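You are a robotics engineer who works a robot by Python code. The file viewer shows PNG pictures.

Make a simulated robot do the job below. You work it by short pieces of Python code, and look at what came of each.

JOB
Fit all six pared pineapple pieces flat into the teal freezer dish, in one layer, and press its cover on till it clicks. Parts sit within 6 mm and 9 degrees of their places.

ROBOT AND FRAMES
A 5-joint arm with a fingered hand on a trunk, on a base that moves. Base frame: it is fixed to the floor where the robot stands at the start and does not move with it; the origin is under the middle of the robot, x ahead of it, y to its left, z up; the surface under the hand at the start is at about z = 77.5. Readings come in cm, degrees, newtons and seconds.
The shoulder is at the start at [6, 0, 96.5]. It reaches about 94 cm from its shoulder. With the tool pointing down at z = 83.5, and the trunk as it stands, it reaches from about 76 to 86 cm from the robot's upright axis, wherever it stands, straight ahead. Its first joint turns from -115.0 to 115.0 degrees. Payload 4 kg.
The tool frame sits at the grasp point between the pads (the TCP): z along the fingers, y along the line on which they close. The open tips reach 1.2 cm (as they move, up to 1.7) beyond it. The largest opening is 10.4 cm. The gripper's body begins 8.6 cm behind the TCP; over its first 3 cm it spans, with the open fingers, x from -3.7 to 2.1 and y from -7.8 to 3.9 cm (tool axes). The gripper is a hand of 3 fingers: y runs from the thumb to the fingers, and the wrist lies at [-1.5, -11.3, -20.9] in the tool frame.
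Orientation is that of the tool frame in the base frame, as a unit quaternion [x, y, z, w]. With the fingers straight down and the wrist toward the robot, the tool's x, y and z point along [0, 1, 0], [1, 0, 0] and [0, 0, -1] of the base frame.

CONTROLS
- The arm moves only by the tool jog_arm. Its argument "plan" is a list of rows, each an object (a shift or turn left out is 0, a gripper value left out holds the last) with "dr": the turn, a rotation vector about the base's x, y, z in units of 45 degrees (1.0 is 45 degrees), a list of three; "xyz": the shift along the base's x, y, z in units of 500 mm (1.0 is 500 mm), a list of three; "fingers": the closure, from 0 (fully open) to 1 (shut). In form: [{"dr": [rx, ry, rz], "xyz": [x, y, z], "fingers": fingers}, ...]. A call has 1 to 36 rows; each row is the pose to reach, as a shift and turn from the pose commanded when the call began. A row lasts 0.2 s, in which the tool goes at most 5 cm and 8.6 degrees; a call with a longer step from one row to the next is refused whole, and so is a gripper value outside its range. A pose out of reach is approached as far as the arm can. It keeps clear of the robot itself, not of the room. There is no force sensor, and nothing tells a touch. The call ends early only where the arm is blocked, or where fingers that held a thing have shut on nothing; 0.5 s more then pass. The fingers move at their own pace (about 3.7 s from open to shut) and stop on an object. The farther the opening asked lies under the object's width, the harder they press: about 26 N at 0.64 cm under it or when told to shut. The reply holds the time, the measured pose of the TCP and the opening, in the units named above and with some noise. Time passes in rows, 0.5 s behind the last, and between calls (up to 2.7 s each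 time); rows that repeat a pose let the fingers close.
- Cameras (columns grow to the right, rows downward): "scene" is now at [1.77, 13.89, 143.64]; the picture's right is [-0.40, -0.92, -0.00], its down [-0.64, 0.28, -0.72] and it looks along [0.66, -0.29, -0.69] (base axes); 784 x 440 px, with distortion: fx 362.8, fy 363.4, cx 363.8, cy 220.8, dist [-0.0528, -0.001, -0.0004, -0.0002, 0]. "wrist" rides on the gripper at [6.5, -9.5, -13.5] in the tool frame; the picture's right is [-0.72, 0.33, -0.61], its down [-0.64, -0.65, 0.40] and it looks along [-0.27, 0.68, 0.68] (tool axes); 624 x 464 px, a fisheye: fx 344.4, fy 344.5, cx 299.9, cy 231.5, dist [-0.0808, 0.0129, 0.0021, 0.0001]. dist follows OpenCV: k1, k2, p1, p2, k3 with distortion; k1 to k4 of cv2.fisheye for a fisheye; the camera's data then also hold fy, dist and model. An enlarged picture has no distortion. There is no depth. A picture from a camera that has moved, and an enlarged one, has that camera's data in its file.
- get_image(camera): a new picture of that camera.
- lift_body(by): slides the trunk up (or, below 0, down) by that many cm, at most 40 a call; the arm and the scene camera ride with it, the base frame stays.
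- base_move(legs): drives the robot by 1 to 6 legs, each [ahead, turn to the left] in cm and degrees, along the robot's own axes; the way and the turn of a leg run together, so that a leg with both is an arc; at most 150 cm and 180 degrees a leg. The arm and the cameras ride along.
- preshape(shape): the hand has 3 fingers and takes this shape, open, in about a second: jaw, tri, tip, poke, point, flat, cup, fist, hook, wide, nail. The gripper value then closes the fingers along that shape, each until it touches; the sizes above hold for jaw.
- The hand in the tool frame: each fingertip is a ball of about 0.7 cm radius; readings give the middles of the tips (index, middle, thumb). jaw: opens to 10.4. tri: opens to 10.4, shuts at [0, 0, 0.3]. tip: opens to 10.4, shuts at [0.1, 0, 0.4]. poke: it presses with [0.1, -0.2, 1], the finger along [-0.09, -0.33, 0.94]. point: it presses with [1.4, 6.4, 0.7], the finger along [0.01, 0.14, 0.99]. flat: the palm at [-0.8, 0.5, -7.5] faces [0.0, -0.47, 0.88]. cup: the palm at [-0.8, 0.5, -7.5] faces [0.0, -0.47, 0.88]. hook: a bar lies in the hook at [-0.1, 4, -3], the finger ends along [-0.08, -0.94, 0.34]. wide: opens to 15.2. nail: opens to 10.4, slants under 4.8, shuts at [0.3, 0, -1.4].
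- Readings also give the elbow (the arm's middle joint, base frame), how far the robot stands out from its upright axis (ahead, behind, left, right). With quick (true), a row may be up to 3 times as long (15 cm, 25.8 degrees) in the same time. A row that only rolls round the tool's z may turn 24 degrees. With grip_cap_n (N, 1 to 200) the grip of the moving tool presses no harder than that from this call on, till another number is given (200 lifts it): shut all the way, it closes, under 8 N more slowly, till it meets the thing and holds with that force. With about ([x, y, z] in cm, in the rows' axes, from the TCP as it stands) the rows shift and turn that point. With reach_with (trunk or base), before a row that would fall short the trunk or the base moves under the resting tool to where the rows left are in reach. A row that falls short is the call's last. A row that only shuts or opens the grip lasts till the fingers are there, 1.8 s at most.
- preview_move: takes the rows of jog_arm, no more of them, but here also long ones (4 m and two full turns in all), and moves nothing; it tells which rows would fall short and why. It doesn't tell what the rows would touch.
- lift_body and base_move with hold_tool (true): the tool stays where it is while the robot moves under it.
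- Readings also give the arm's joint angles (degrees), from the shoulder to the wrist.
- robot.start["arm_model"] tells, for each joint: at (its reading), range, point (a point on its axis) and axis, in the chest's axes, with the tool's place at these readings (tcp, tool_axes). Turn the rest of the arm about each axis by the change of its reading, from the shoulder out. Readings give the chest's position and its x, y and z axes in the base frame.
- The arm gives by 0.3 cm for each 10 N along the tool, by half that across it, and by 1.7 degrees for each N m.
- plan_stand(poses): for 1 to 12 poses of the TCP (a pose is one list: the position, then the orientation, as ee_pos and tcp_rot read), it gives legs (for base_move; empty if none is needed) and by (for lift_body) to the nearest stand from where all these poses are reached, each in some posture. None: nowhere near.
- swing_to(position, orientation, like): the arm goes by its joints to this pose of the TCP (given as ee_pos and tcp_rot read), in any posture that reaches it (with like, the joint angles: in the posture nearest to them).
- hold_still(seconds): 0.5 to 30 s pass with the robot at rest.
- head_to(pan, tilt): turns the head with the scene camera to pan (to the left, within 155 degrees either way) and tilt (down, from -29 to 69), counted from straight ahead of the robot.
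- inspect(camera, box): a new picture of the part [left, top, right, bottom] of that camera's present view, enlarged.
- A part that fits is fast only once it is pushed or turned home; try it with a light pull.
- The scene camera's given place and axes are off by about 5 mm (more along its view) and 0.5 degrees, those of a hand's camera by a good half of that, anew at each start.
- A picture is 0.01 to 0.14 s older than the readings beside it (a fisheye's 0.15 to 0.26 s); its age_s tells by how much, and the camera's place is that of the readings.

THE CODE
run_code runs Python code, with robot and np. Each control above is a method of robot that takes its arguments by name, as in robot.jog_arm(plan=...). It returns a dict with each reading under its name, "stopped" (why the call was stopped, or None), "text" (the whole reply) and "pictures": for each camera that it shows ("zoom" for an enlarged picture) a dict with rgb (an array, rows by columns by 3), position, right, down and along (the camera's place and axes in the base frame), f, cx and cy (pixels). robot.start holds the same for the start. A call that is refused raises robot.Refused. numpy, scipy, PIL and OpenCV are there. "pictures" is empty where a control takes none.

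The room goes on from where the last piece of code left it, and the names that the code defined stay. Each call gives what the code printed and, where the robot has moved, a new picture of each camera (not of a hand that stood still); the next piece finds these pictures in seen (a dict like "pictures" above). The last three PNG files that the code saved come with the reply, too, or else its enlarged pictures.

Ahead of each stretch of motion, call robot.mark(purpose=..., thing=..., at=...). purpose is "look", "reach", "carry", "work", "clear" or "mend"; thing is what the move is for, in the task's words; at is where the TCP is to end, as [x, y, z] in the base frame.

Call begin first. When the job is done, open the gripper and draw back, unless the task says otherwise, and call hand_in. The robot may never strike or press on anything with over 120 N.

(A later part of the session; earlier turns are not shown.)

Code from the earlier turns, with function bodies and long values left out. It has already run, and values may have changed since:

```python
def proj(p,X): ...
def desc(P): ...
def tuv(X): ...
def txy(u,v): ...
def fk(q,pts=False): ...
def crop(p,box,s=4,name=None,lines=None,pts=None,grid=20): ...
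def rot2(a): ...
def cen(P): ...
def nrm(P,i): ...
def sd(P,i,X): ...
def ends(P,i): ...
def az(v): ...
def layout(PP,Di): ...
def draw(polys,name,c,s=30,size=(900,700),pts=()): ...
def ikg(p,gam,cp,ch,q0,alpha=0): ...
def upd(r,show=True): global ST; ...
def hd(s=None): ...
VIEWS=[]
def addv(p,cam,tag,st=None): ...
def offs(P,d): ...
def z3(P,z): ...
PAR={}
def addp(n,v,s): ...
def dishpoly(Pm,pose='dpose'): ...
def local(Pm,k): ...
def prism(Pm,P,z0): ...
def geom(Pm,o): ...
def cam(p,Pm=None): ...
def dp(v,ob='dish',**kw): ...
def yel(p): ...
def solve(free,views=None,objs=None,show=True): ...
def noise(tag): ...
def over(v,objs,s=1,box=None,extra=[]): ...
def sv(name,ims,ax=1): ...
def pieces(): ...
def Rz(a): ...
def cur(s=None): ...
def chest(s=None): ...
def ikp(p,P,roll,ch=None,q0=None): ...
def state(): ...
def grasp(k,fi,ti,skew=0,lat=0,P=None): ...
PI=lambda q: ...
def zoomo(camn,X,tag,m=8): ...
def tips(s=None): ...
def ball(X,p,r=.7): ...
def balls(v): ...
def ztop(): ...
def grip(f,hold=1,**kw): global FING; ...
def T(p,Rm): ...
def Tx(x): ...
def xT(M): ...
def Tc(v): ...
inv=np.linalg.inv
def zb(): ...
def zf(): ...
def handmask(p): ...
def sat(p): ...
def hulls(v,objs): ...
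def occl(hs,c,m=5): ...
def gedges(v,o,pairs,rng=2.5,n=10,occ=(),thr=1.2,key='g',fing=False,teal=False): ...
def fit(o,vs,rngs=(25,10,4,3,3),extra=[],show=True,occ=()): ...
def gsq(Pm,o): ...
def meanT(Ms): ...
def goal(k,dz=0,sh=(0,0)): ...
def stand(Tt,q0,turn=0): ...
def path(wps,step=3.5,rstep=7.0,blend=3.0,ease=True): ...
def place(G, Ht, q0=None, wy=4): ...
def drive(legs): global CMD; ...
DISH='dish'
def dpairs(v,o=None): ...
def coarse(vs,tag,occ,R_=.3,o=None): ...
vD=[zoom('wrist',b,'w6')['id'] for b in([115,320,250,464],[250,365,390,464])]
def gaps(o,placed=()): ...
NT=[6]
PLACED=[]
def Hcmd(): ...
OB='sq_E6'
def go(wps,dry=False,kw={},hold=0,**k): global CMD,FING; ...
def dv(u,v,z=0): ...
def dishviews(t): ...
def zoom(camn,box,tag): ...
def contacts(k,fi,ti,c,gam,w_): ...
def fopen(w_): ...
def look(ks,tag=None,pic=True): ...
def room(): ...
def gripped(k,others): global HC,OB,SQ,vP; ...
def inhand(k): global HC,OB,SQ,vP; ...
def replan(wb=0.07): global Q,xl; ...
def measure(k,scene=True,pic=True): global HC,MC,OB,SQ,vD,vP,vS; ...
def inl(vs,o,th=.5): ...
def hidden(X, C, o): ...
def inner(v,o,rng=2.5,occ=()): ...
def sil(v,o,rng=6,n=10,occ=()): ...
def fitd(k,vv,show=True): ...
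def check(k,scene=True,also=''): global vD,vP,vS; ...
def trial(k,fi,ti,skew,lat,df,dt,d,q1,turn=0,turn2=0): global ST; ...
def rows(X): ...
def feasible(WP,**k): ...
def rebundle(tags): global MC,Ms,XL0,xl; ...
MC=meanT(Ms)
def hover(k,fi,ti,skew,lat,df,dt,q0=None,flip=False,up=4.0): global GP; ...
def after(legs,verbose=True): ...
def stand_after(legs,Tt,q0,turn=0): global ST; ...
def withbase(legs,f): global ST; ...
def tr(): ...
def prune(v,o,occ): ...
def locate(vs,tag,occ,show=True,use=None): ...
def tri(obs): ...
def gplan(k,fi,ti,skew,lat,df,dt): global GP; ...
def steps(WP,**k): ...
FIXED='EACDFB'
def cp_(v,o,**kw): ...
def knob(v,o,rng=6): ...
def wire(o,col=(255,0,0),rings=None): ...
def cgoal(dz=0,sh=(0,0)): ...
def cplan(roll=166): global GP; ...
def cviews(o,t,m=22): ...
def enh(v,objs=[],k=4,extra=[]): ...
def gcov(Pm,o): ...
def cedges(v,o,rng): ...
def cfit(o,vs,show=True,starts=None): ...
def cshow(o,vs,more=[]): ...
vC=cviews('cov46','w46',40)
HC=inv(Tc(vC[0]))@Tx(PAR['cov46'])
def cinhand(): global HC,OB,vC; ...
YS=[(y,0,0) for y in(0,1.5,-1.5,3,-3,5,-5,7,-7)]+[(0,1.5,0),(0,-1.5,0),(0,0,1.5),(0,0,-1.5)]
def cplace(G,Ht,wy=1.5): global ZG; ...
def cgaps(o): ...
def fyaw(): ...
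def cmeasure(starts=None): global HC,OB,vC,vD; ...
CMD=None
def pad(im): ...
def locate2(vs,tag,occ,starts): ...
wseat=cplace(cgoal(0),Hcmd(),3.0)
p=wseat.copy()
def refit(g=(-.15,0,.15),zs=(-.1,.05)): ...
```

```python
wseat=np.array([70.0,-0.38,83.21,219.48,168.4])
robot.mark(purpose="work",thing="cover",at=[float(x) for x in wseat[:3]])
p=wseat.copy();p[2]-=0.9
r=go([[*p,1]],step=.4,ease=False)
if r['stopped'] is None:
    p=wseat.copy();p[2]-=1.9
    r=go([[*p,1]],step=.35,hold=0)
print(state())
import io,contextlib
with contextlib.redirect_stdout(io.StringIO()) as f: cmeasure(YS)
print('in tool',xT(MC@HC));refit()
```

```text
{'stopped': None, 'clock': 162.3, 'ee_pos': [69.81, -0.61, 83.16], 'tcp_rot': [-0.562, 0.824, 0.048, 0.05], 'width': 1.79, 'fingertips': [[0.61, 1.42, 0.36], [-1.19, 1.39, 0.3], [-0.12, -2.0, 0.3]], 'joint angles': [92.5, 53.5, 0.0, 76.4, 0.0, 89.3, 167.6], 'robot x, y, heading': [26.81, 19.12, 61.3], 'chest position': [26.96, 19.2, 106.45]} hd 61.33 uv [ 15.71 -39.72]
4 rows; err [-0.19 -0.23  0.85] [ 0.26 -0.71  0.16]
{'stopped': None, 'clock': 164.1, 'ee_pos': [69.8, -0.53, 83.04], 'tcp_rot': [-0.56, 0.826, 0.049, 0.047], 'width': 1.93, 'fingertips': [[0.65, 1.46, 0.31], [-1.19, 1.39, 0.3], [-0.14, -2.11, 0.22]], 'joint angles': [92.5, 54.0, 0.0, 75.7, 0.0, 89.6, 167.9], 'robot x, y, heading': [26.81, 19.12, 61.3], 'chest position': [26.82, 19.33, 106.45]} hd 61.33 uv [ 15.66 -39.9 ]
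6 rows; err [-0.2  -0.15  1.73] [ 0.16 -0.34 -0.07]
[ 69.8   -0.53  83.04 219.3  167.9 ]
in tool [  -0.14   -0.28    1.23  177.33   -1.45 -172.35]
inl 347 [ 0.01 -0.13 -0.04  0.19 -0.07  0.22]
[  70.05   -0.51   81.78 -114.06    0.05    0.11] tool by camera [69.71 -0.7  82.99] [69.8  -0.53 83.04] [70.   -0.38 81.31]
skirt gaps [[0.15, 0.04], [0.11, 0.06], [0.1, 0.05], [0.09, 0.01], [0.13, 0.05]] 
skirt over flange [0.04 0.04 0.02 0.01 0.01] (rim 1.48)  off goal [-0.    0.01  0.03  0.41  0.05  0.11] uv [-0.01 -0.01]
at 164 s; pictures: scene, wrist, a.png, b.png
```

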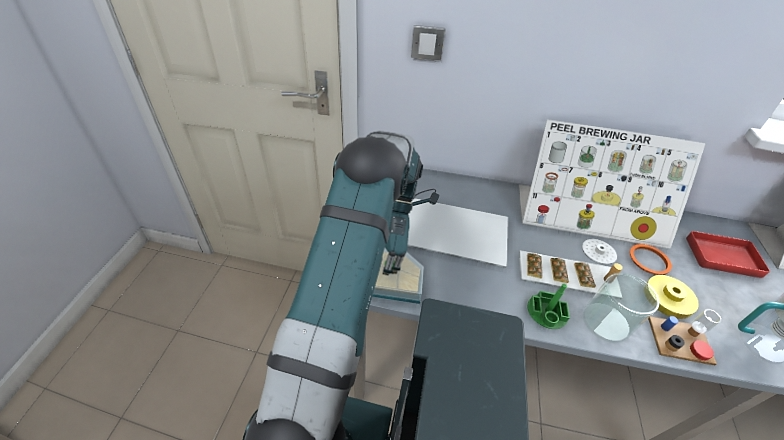

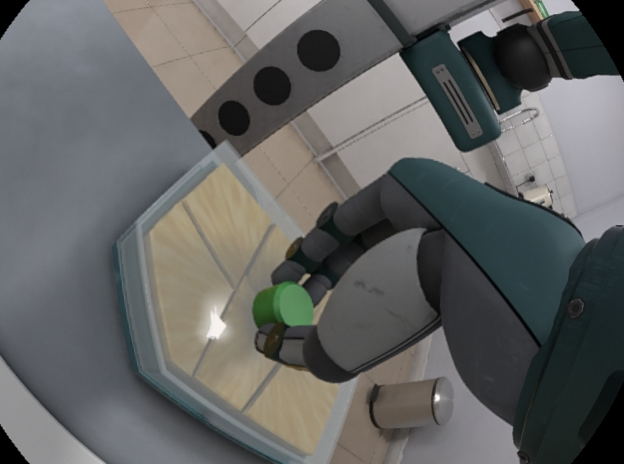

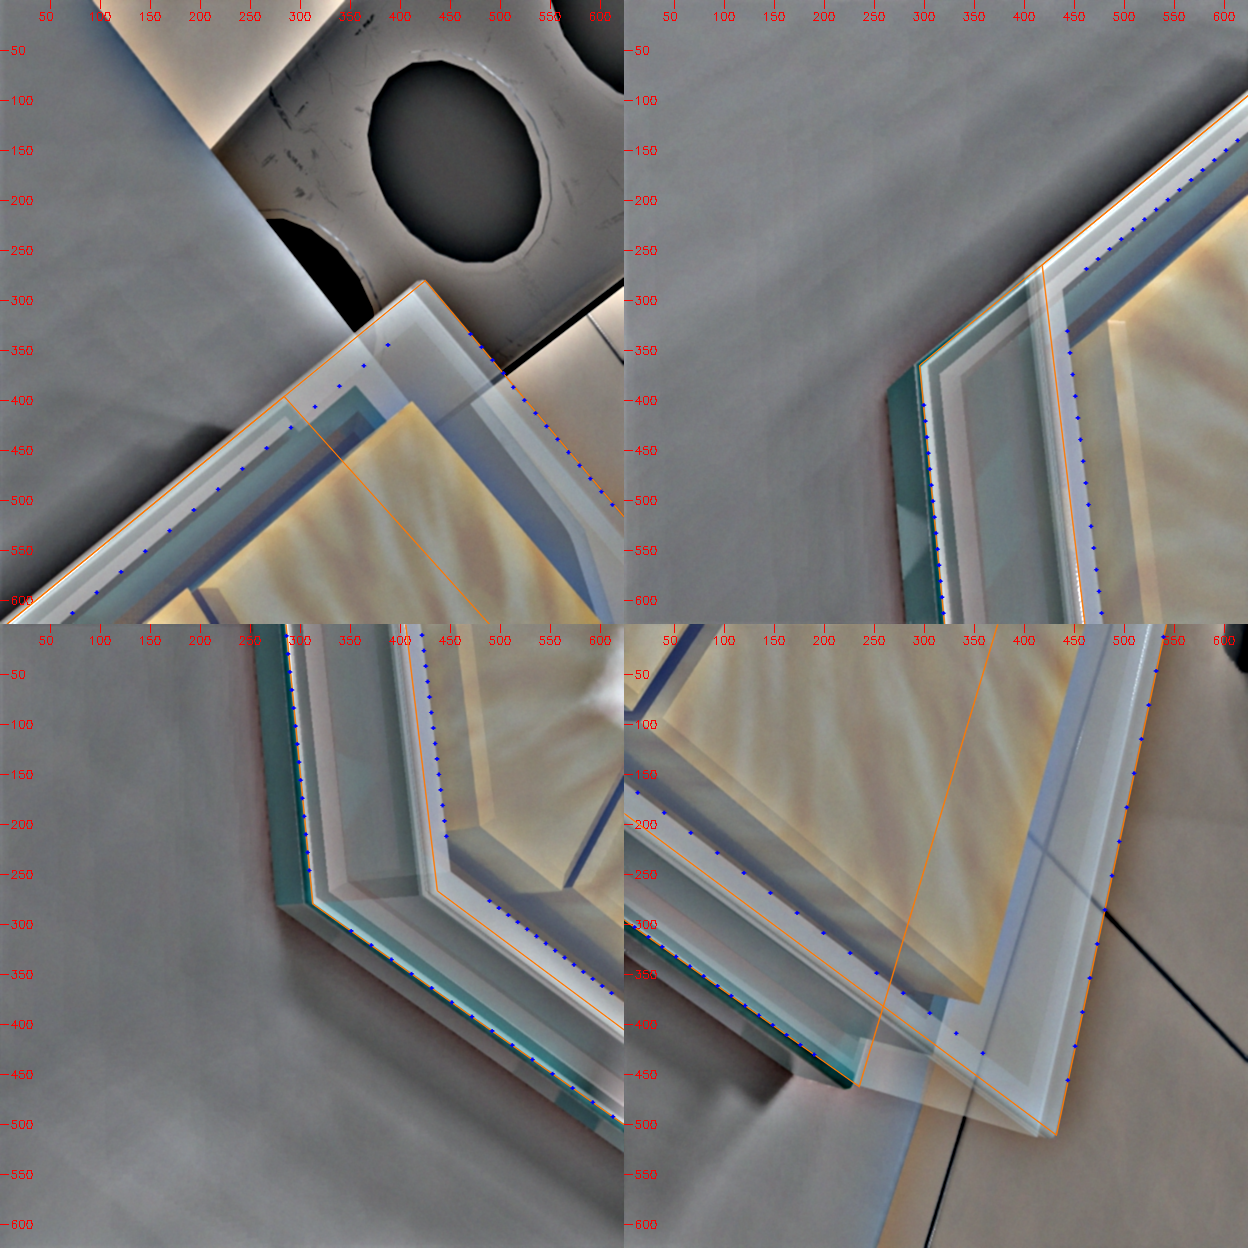

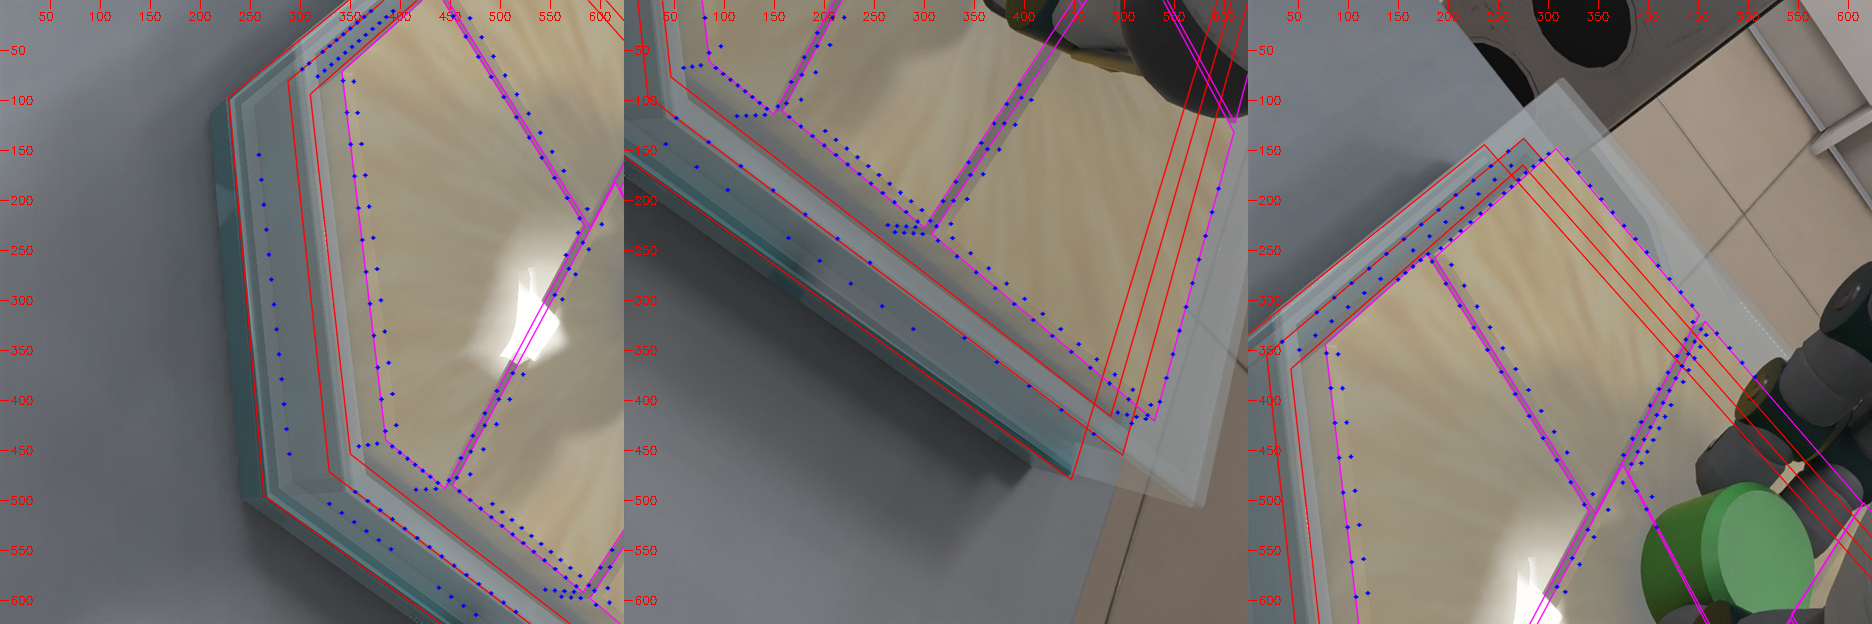

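```python
BX=[[95,205,175,285],[110,325,190,405],[255,384,335,464]]
def joint():
    return [pad(robot.inspect(camera='wrist',box=b)['pictures']['zoom']['rgb']) for b in BX]
J0=joint()
p=wseat.copy();p[2]+=0.12
robot.mark(purpose="work",thing="cover",at=[float(x) for x in p[:3]])
r=go([[*p,1]],step=.4,hold=1)
with contextlib.redirect_stdout(io.StringIO()) as f: cmeasure(YS)
print('in tool',xT(MC@HC));refit()
J1=joint()
sv('c.png',[np.concatenate(J,1) for J in (J0,J1)],0)
```

```text
{'stopped': None, 'clock': 165.9, 'ee_pos': [69.9, -0.67, 83.49], 'tcp_rot': [-0.56, 0.826, 0.051, 0.045], 'width': 1.78, 'fingertips': [[0.49, 1.37, 0.42], [-1.19, 1.39, 0.3], [-0.08, -2.1, 0.24]], 'joint angles': [92.4, 53.4, 0.0, 76.3, 0.0, 89.8, 168.1], 'robot x, y, heading': [26.8, 19.11, 61.3], 'chest position': [27.15, 19.15, 106.39]} hd 61.31 uv [ 15.67 -39.52]
9 rows; err [-0.1  -0.29  0.16] [ 0.22 -0.02  0.  ]
in tool [  -0.08   -0.25    1.49  177.57   -1.87 -172.47]
inl 345 [-0.09 -0.01 -0.1   0.13  0.08  0.02]
[  70.05   -0.51   81.78 -114.05    0.06    0.08] tool by camera [69.76 -0.69 83.25] [69.9  -0.67 83.49] [70.   -0.38 83.33]
skirt gaps [[0.15, 0.03], [0.11, 0.06], [0.1, 0.05], [0.09, 0.01], [0.14, 0.05]] 
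skirt over flange [0.04 0.03 0.02 0.01 0.02] (rim 1.48)  off goal [-0.    0.01  0.03  0.43  0.06  0.08] uv [-0.01 -0.01]
at 166 s; pictures: scene, wrist, a.png, b.png, c.png
```

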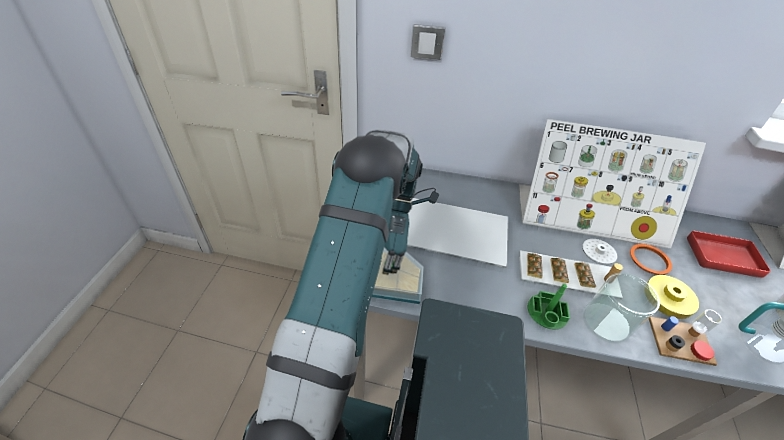

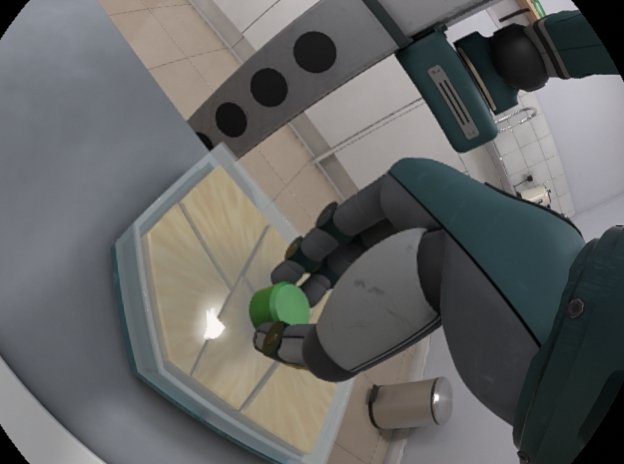

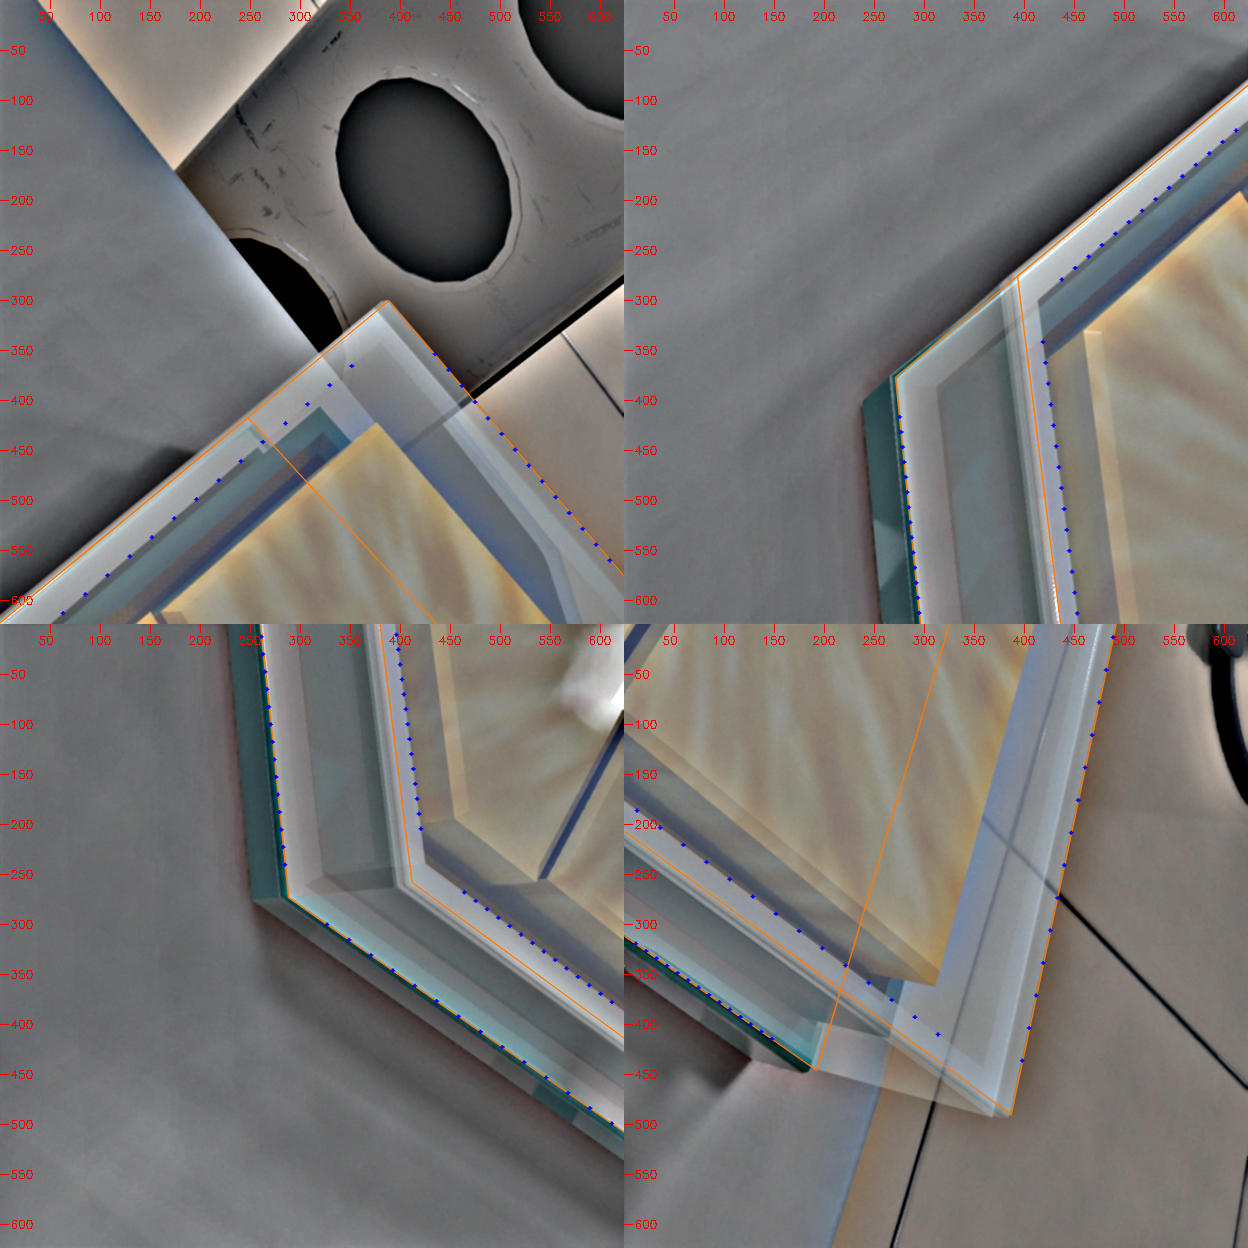

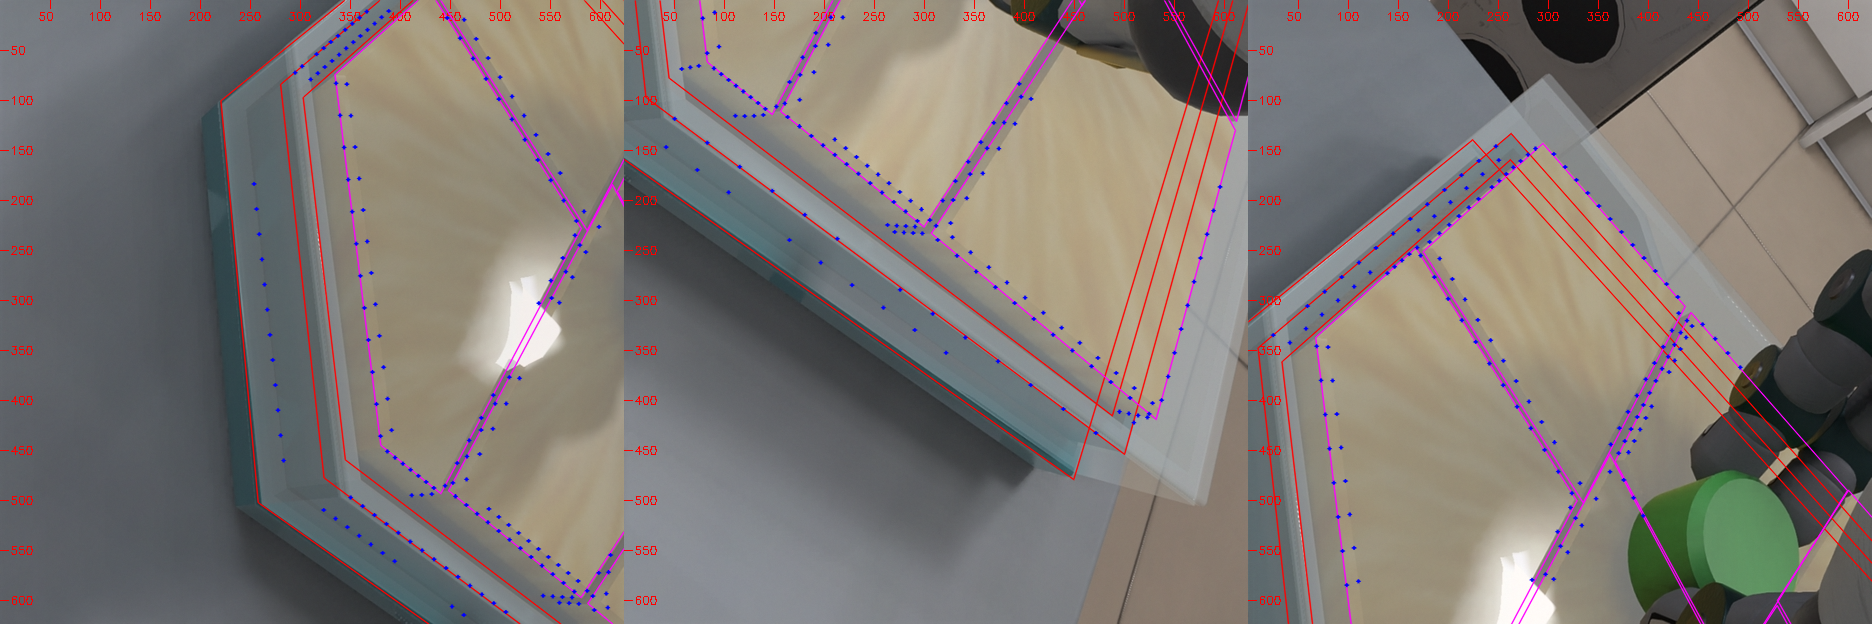

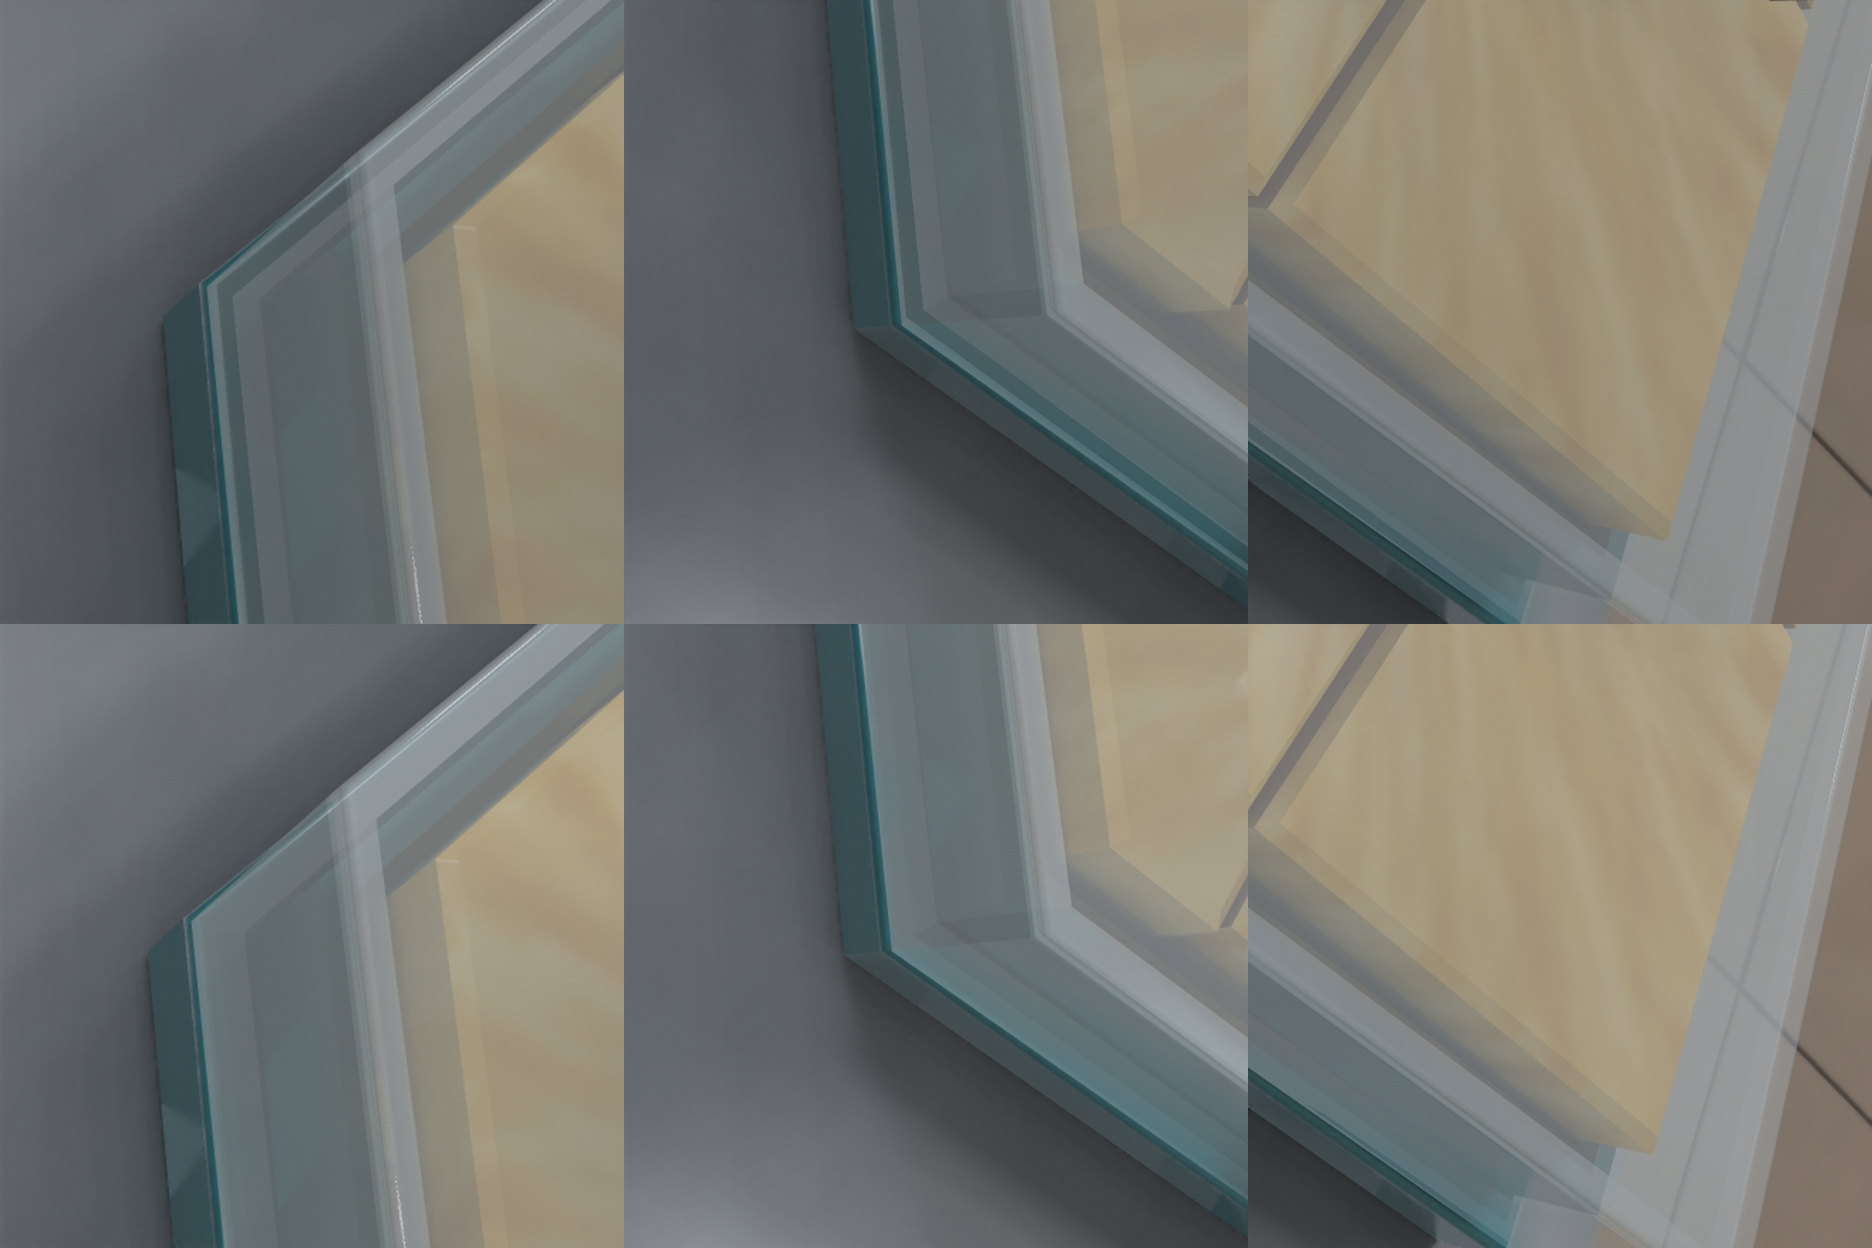

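```python
for k in range(4):
    r=robot.get_image(camera='wrist');print({a:r.get(a) for a in('clock','ee_pos','chest position','chest axes','joint angles','width')})
for v in (213,221,229,237,245,253,261,269):
    s=VIEWS[v]['st'];print(v,VIEWS[v]['tag'],(Tc(v)@inv(MC))[:3,3],s['ee_pos'],s['chest position'],s['chest axes'][2],s['joint angles'])
```

```text
{'clock': None, 'ee_pos': None, 'chest position': None, 'chest axes': None, 'joint angles': None, 'width': None}
{'clock': None, 'ee_pos': None, 'chest position': None, 'chest axes': None, 'joint angles': None, 'width': None}
{'clock': None, 'ee_pos': None, 'chest position': None, 'chest axes': None, 'joint angles': None, 'width': None}
{'clock': None, 'ee_pos': None, 'chest position': None, 'chest axes': None, 'joint angles': None, 'width': None}
213 w52 [69.73 -0.64 86.27] [69.96, -0.64, 86.27] [27.01, 19.13, 106.38] [0.0002, -0.0001, 1.0] [92.6, 49.7, 0.0, 77.5, 0.0, 91.5, 167.1]
221 w53 [69.81 -0.55 84.22] [69.98, -0.51, 84.22] [27.0, 19.13, 106.38] [0.0001, -0.0001, 1.0] [92.4, 51.8, 0.0, 77.3, 0.0, 89.7, 167.5]
229 w54 [69.81 -0.61 83.14] [69.78, -0.61, 83.25] [26.92, 19.23, 106.32] [-0.0011, 0.0003, 1.0] [92.4, 53.0, 0.0, 77.0, 0.0, 88.6, 167.5]
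237 w55 [69.87 -0.59 83.6 ] [69.86, -0.52, 83.63] [27.01, 19.12, 106.44] [0.0001, -0.0001, 1.0] [92.4, 52.4, 0.0, 77.2, 0.0, 89.2, 167.6]
245 w56 [69.84 -0.69 86.89] [70.02, -0.5, 86.95] [27.01, 19.12, 106.43] [0.0001, -0.0001, 1.0] [92.4, 49.4, 0.0, 77.0, 0.0, 92.4, 167.5]
253 w57 [69.86 -0.59 83.47] [70.03, -0.49, 83.55] [27.0, 19.11, 106.43] [0.0, -0.0001, 1.0] [92.3, 53.2, 0.0, 76.3, 0.0, 89.9, 167.8]
261 w58 [69.71 -0.7  82.99] [69.8, -0.53, 83.04] [26.82, 19.33, 106.45] [-0.0021, 0.0014, 1.0] [92.5, 54.0, 0.0, 75.7, 0.0, 89.6, 167.9]
269 w59 [69.76 -0.69 83.25] [69.9, -0.67, 83.49] [27.15, 19.15, 106.39] [0.0003, -0.0002, 1.0] [92.4, 53.4, 0.0, 76.3, 0.0, 89.8, 168.1]
at 166 s; pictures: none, as the robot has not moved
```

```python
p=wseat.copy();p[2]+=0.23
r=upd(robot.jog_arm(plan=[dict(xyz=[0,0,0.11/50])]*2));CMD=(CMD[0]+[0,0,.11],CMD[1]) if r['stopped'] is None else None
with contextlib.redirect_stdout(io.StringIO()) as f: cmeasure(YS)
print('in tool',xT(MC@HC));refit()
J2=joint()
sv('c.png',[np.concatenate(J,1) for J in (J1,J2)],0)
```

```text
{'stopped': None, 'clock': 166.8, 'ee_pos': [69.86, -0.58, 83.62], 'tcp_rot': [-0.56, 0.826, 0.051, 0.045], 'width': 1.77, 'fingertips': [[0.49, 1.37, 0.42], [-1.19, 1.39, 0.3], [-0.08, -2.1, 0.24]], 'joint angles': [92.4, 53.1, 0.0, 76.4, 0.0, 90.0, 168.1], 'robot x, y, heading': [26.81, 19.12, 61.3], 'chest position': [27.14, 19.17, 106.4]} hd 61.33 uv [ 15.65 -39.54]
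in tool [  -0.06   -0.25    1.47  177.78   -1.69 -172.13]
inl 312 [-0.08 -0.11 -0.02  0.09  0.   -0.  ]
[  70.06   -0.5    82.04 -113.82   -0.24    0.31] tool by camera [69.79 -0.66 83.5 ] [69.86 -0.58 83.62] [70.   -0.38 83.44]
skirt gaps [[0.18, -0.0], [0.15, 0.06], [0.13, 0.05], [0.11, -0.02], [0.15, 0.01]] 
skirt over flange [0.26 0.36 0.33 0.29 0.22] (rim 1.48)  off goal [ 0.01  0.02  0.29  0.65 -0.24  0.31] uv [-0.02  0.  ]
at 167 s; pictures: scene, wrist, a.png, b.png, c.png
```

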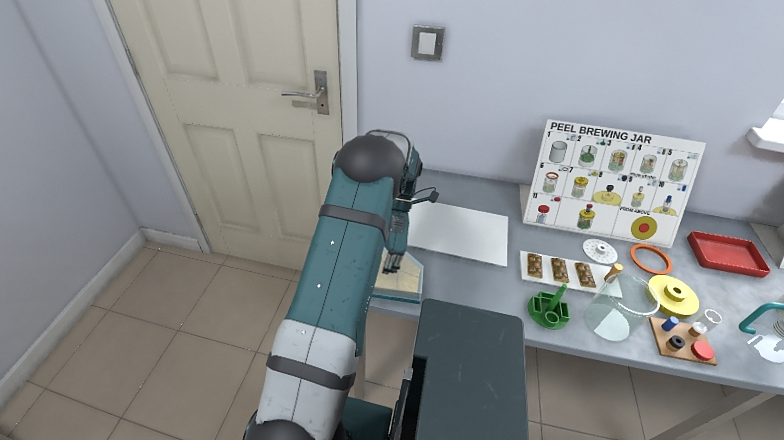

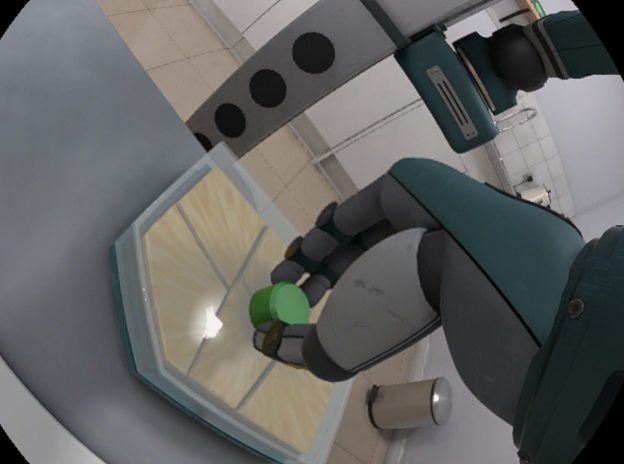

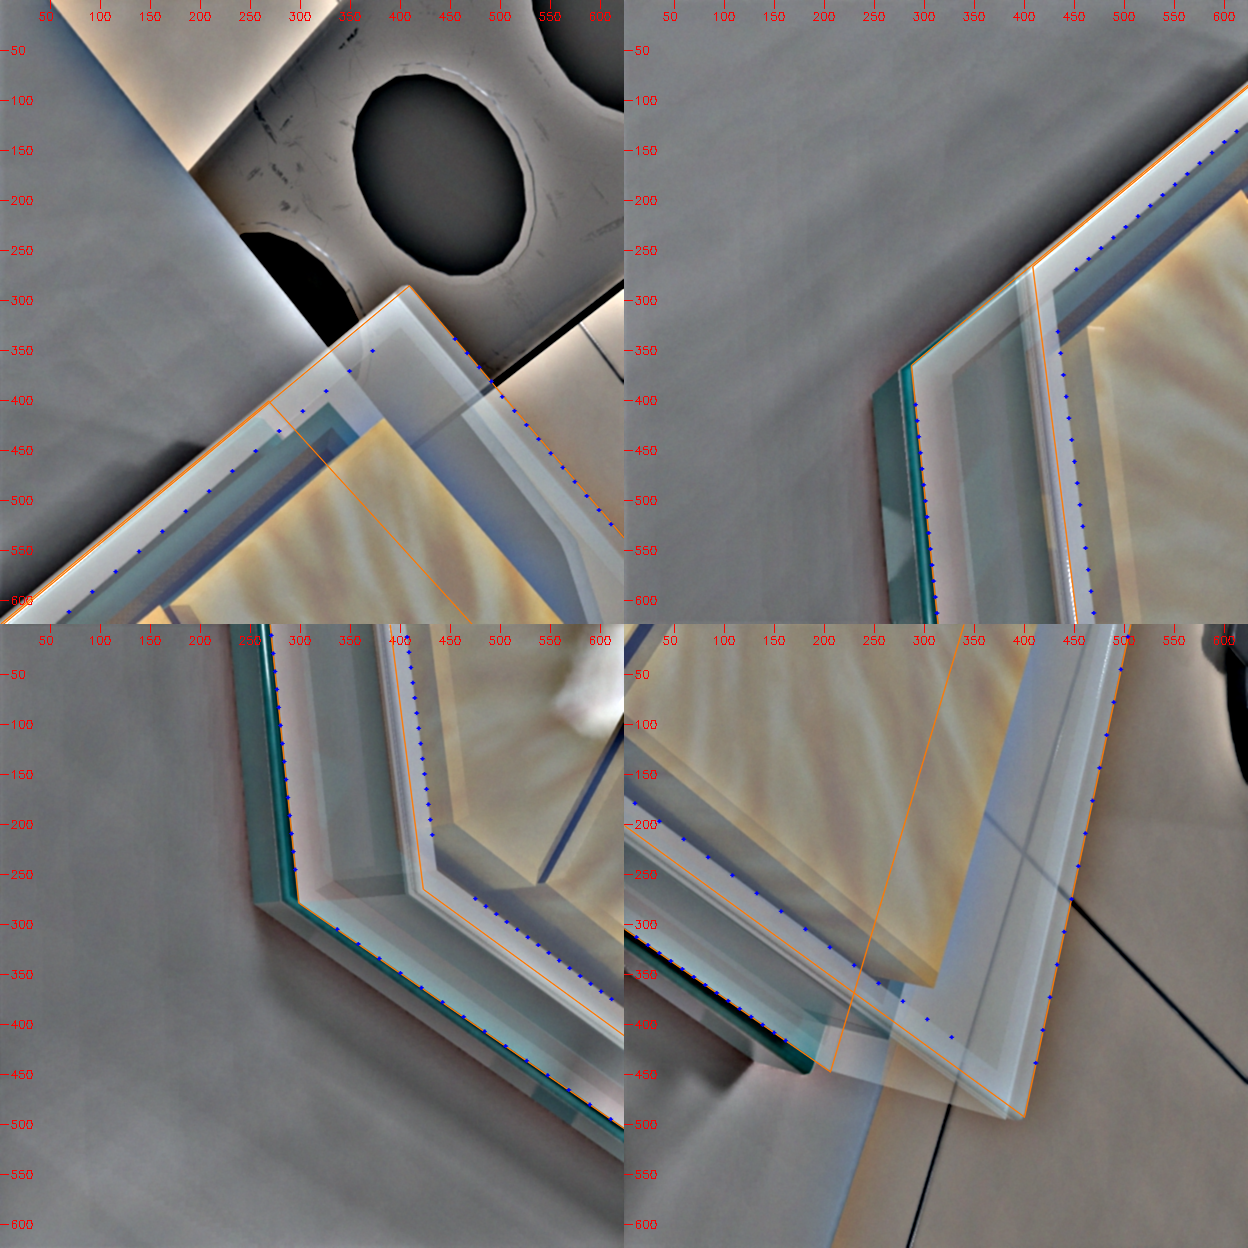

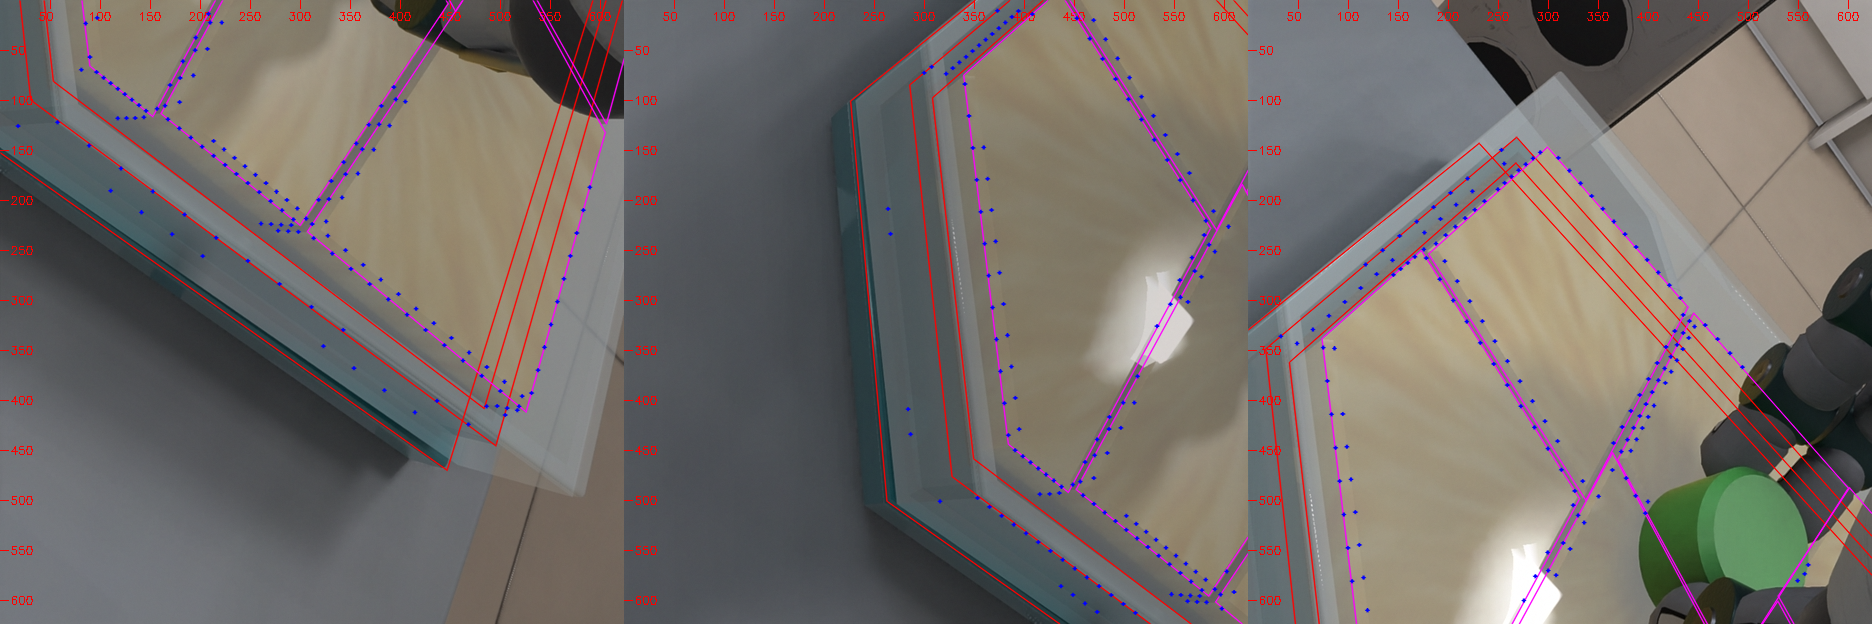

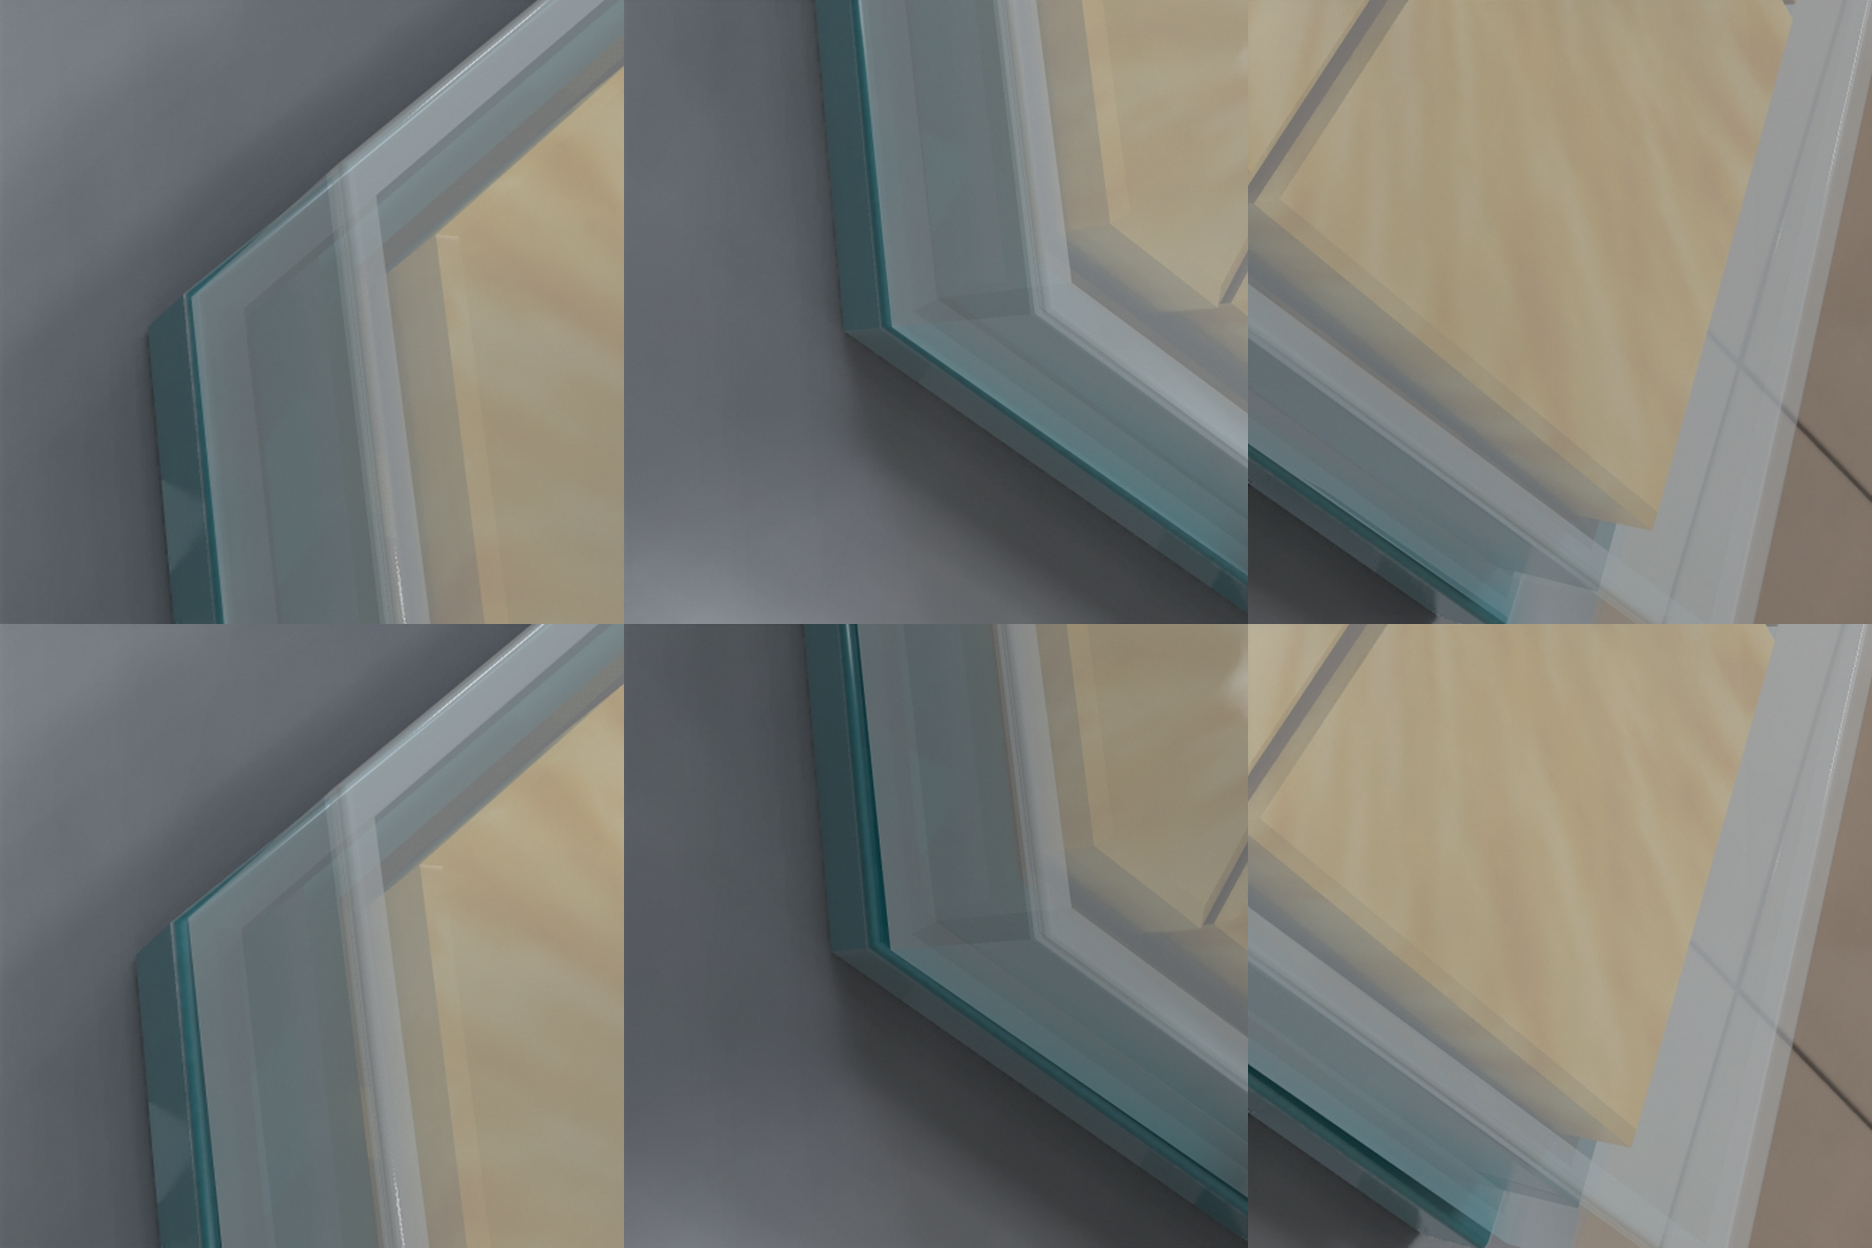

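```python
wseat=cplace(cgoal(0.03)@T([0,0,0],Rz(0.3)),Hcmd(),3.0);print(wseat,state())
p=wseat.copy();p[2]+=3.5
robot.mark(purpose="mend",thing="cover",at=[float(x) for x in p[:3]])
go([[*p,1]],step=1.2,hold=1)
with contextlib.redirect_stdout(io.StringIO()) as f: cmeasure(YS)
print('in tool',xT(MC@HC));refit()
```

```text
place q [ 92.17  53.39  76.53  89.41 168.8 ] rot left [-0.53  0.31  0.07] pos left [-0. -0. -0.]
[ 70.01  -0.36  83.18 219.33 168.8 ] [ 69.86  -0.58  83.62 219.5  168.1 ]
{'stopped': None, 'clock': 168.2, 'ee_pos': [69.9, -0.62, 86.69], 'tcp_rot': [-0.558, 0.827, 0.048, 0.043], 'width': 1.77, 'fingertips': [[0.49, 1.37, 0.42], [-1.19, 1.39, 0.3], [-0.08, -2.1, 0.24]], 'joint angles': [92.4, 50.0, 0.0, 76.5, 0.0, 92.9, 168.5], 'robot x, y, heading': [26.8, 19.12, 61.3], 'chest position': [27.14, 19.17, 106.39]} hd 61.32 uv [ 15.65 -39.54]
7 rows; err [-0.11 -0.26  0.01] [ 0.1  -0.01  0.03]
in tool [  -0.08   -0.25    1.48  178.74   -2.01 -172.58]
inl 420 [ 0.05 -0.16 -0.01  0.12 -0.01 -0.1 ]
[  70.1    -0.52   85.17 -113.2    -0.25   -0.11] tool by camera [69.81 -0.69 86.64] [69.9  -0.62 86.69] [70.01 -0.36 86.68]
skirt gaps [[0.21, -0.15], [0.2, 0.03], [0.21, 0.07], [0.2, -0.05], [0.22, -0.04]] 
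skirt over flange [3.37 3.42 3.45 3.45 3.41] (rim 1.48)  off goal [ 0.04  0.    3.42  1.27 -0.25 -0.11] uv [-0.02  0.04]
at 168 s; pictures: scene, wrist, a.png, b.png
```

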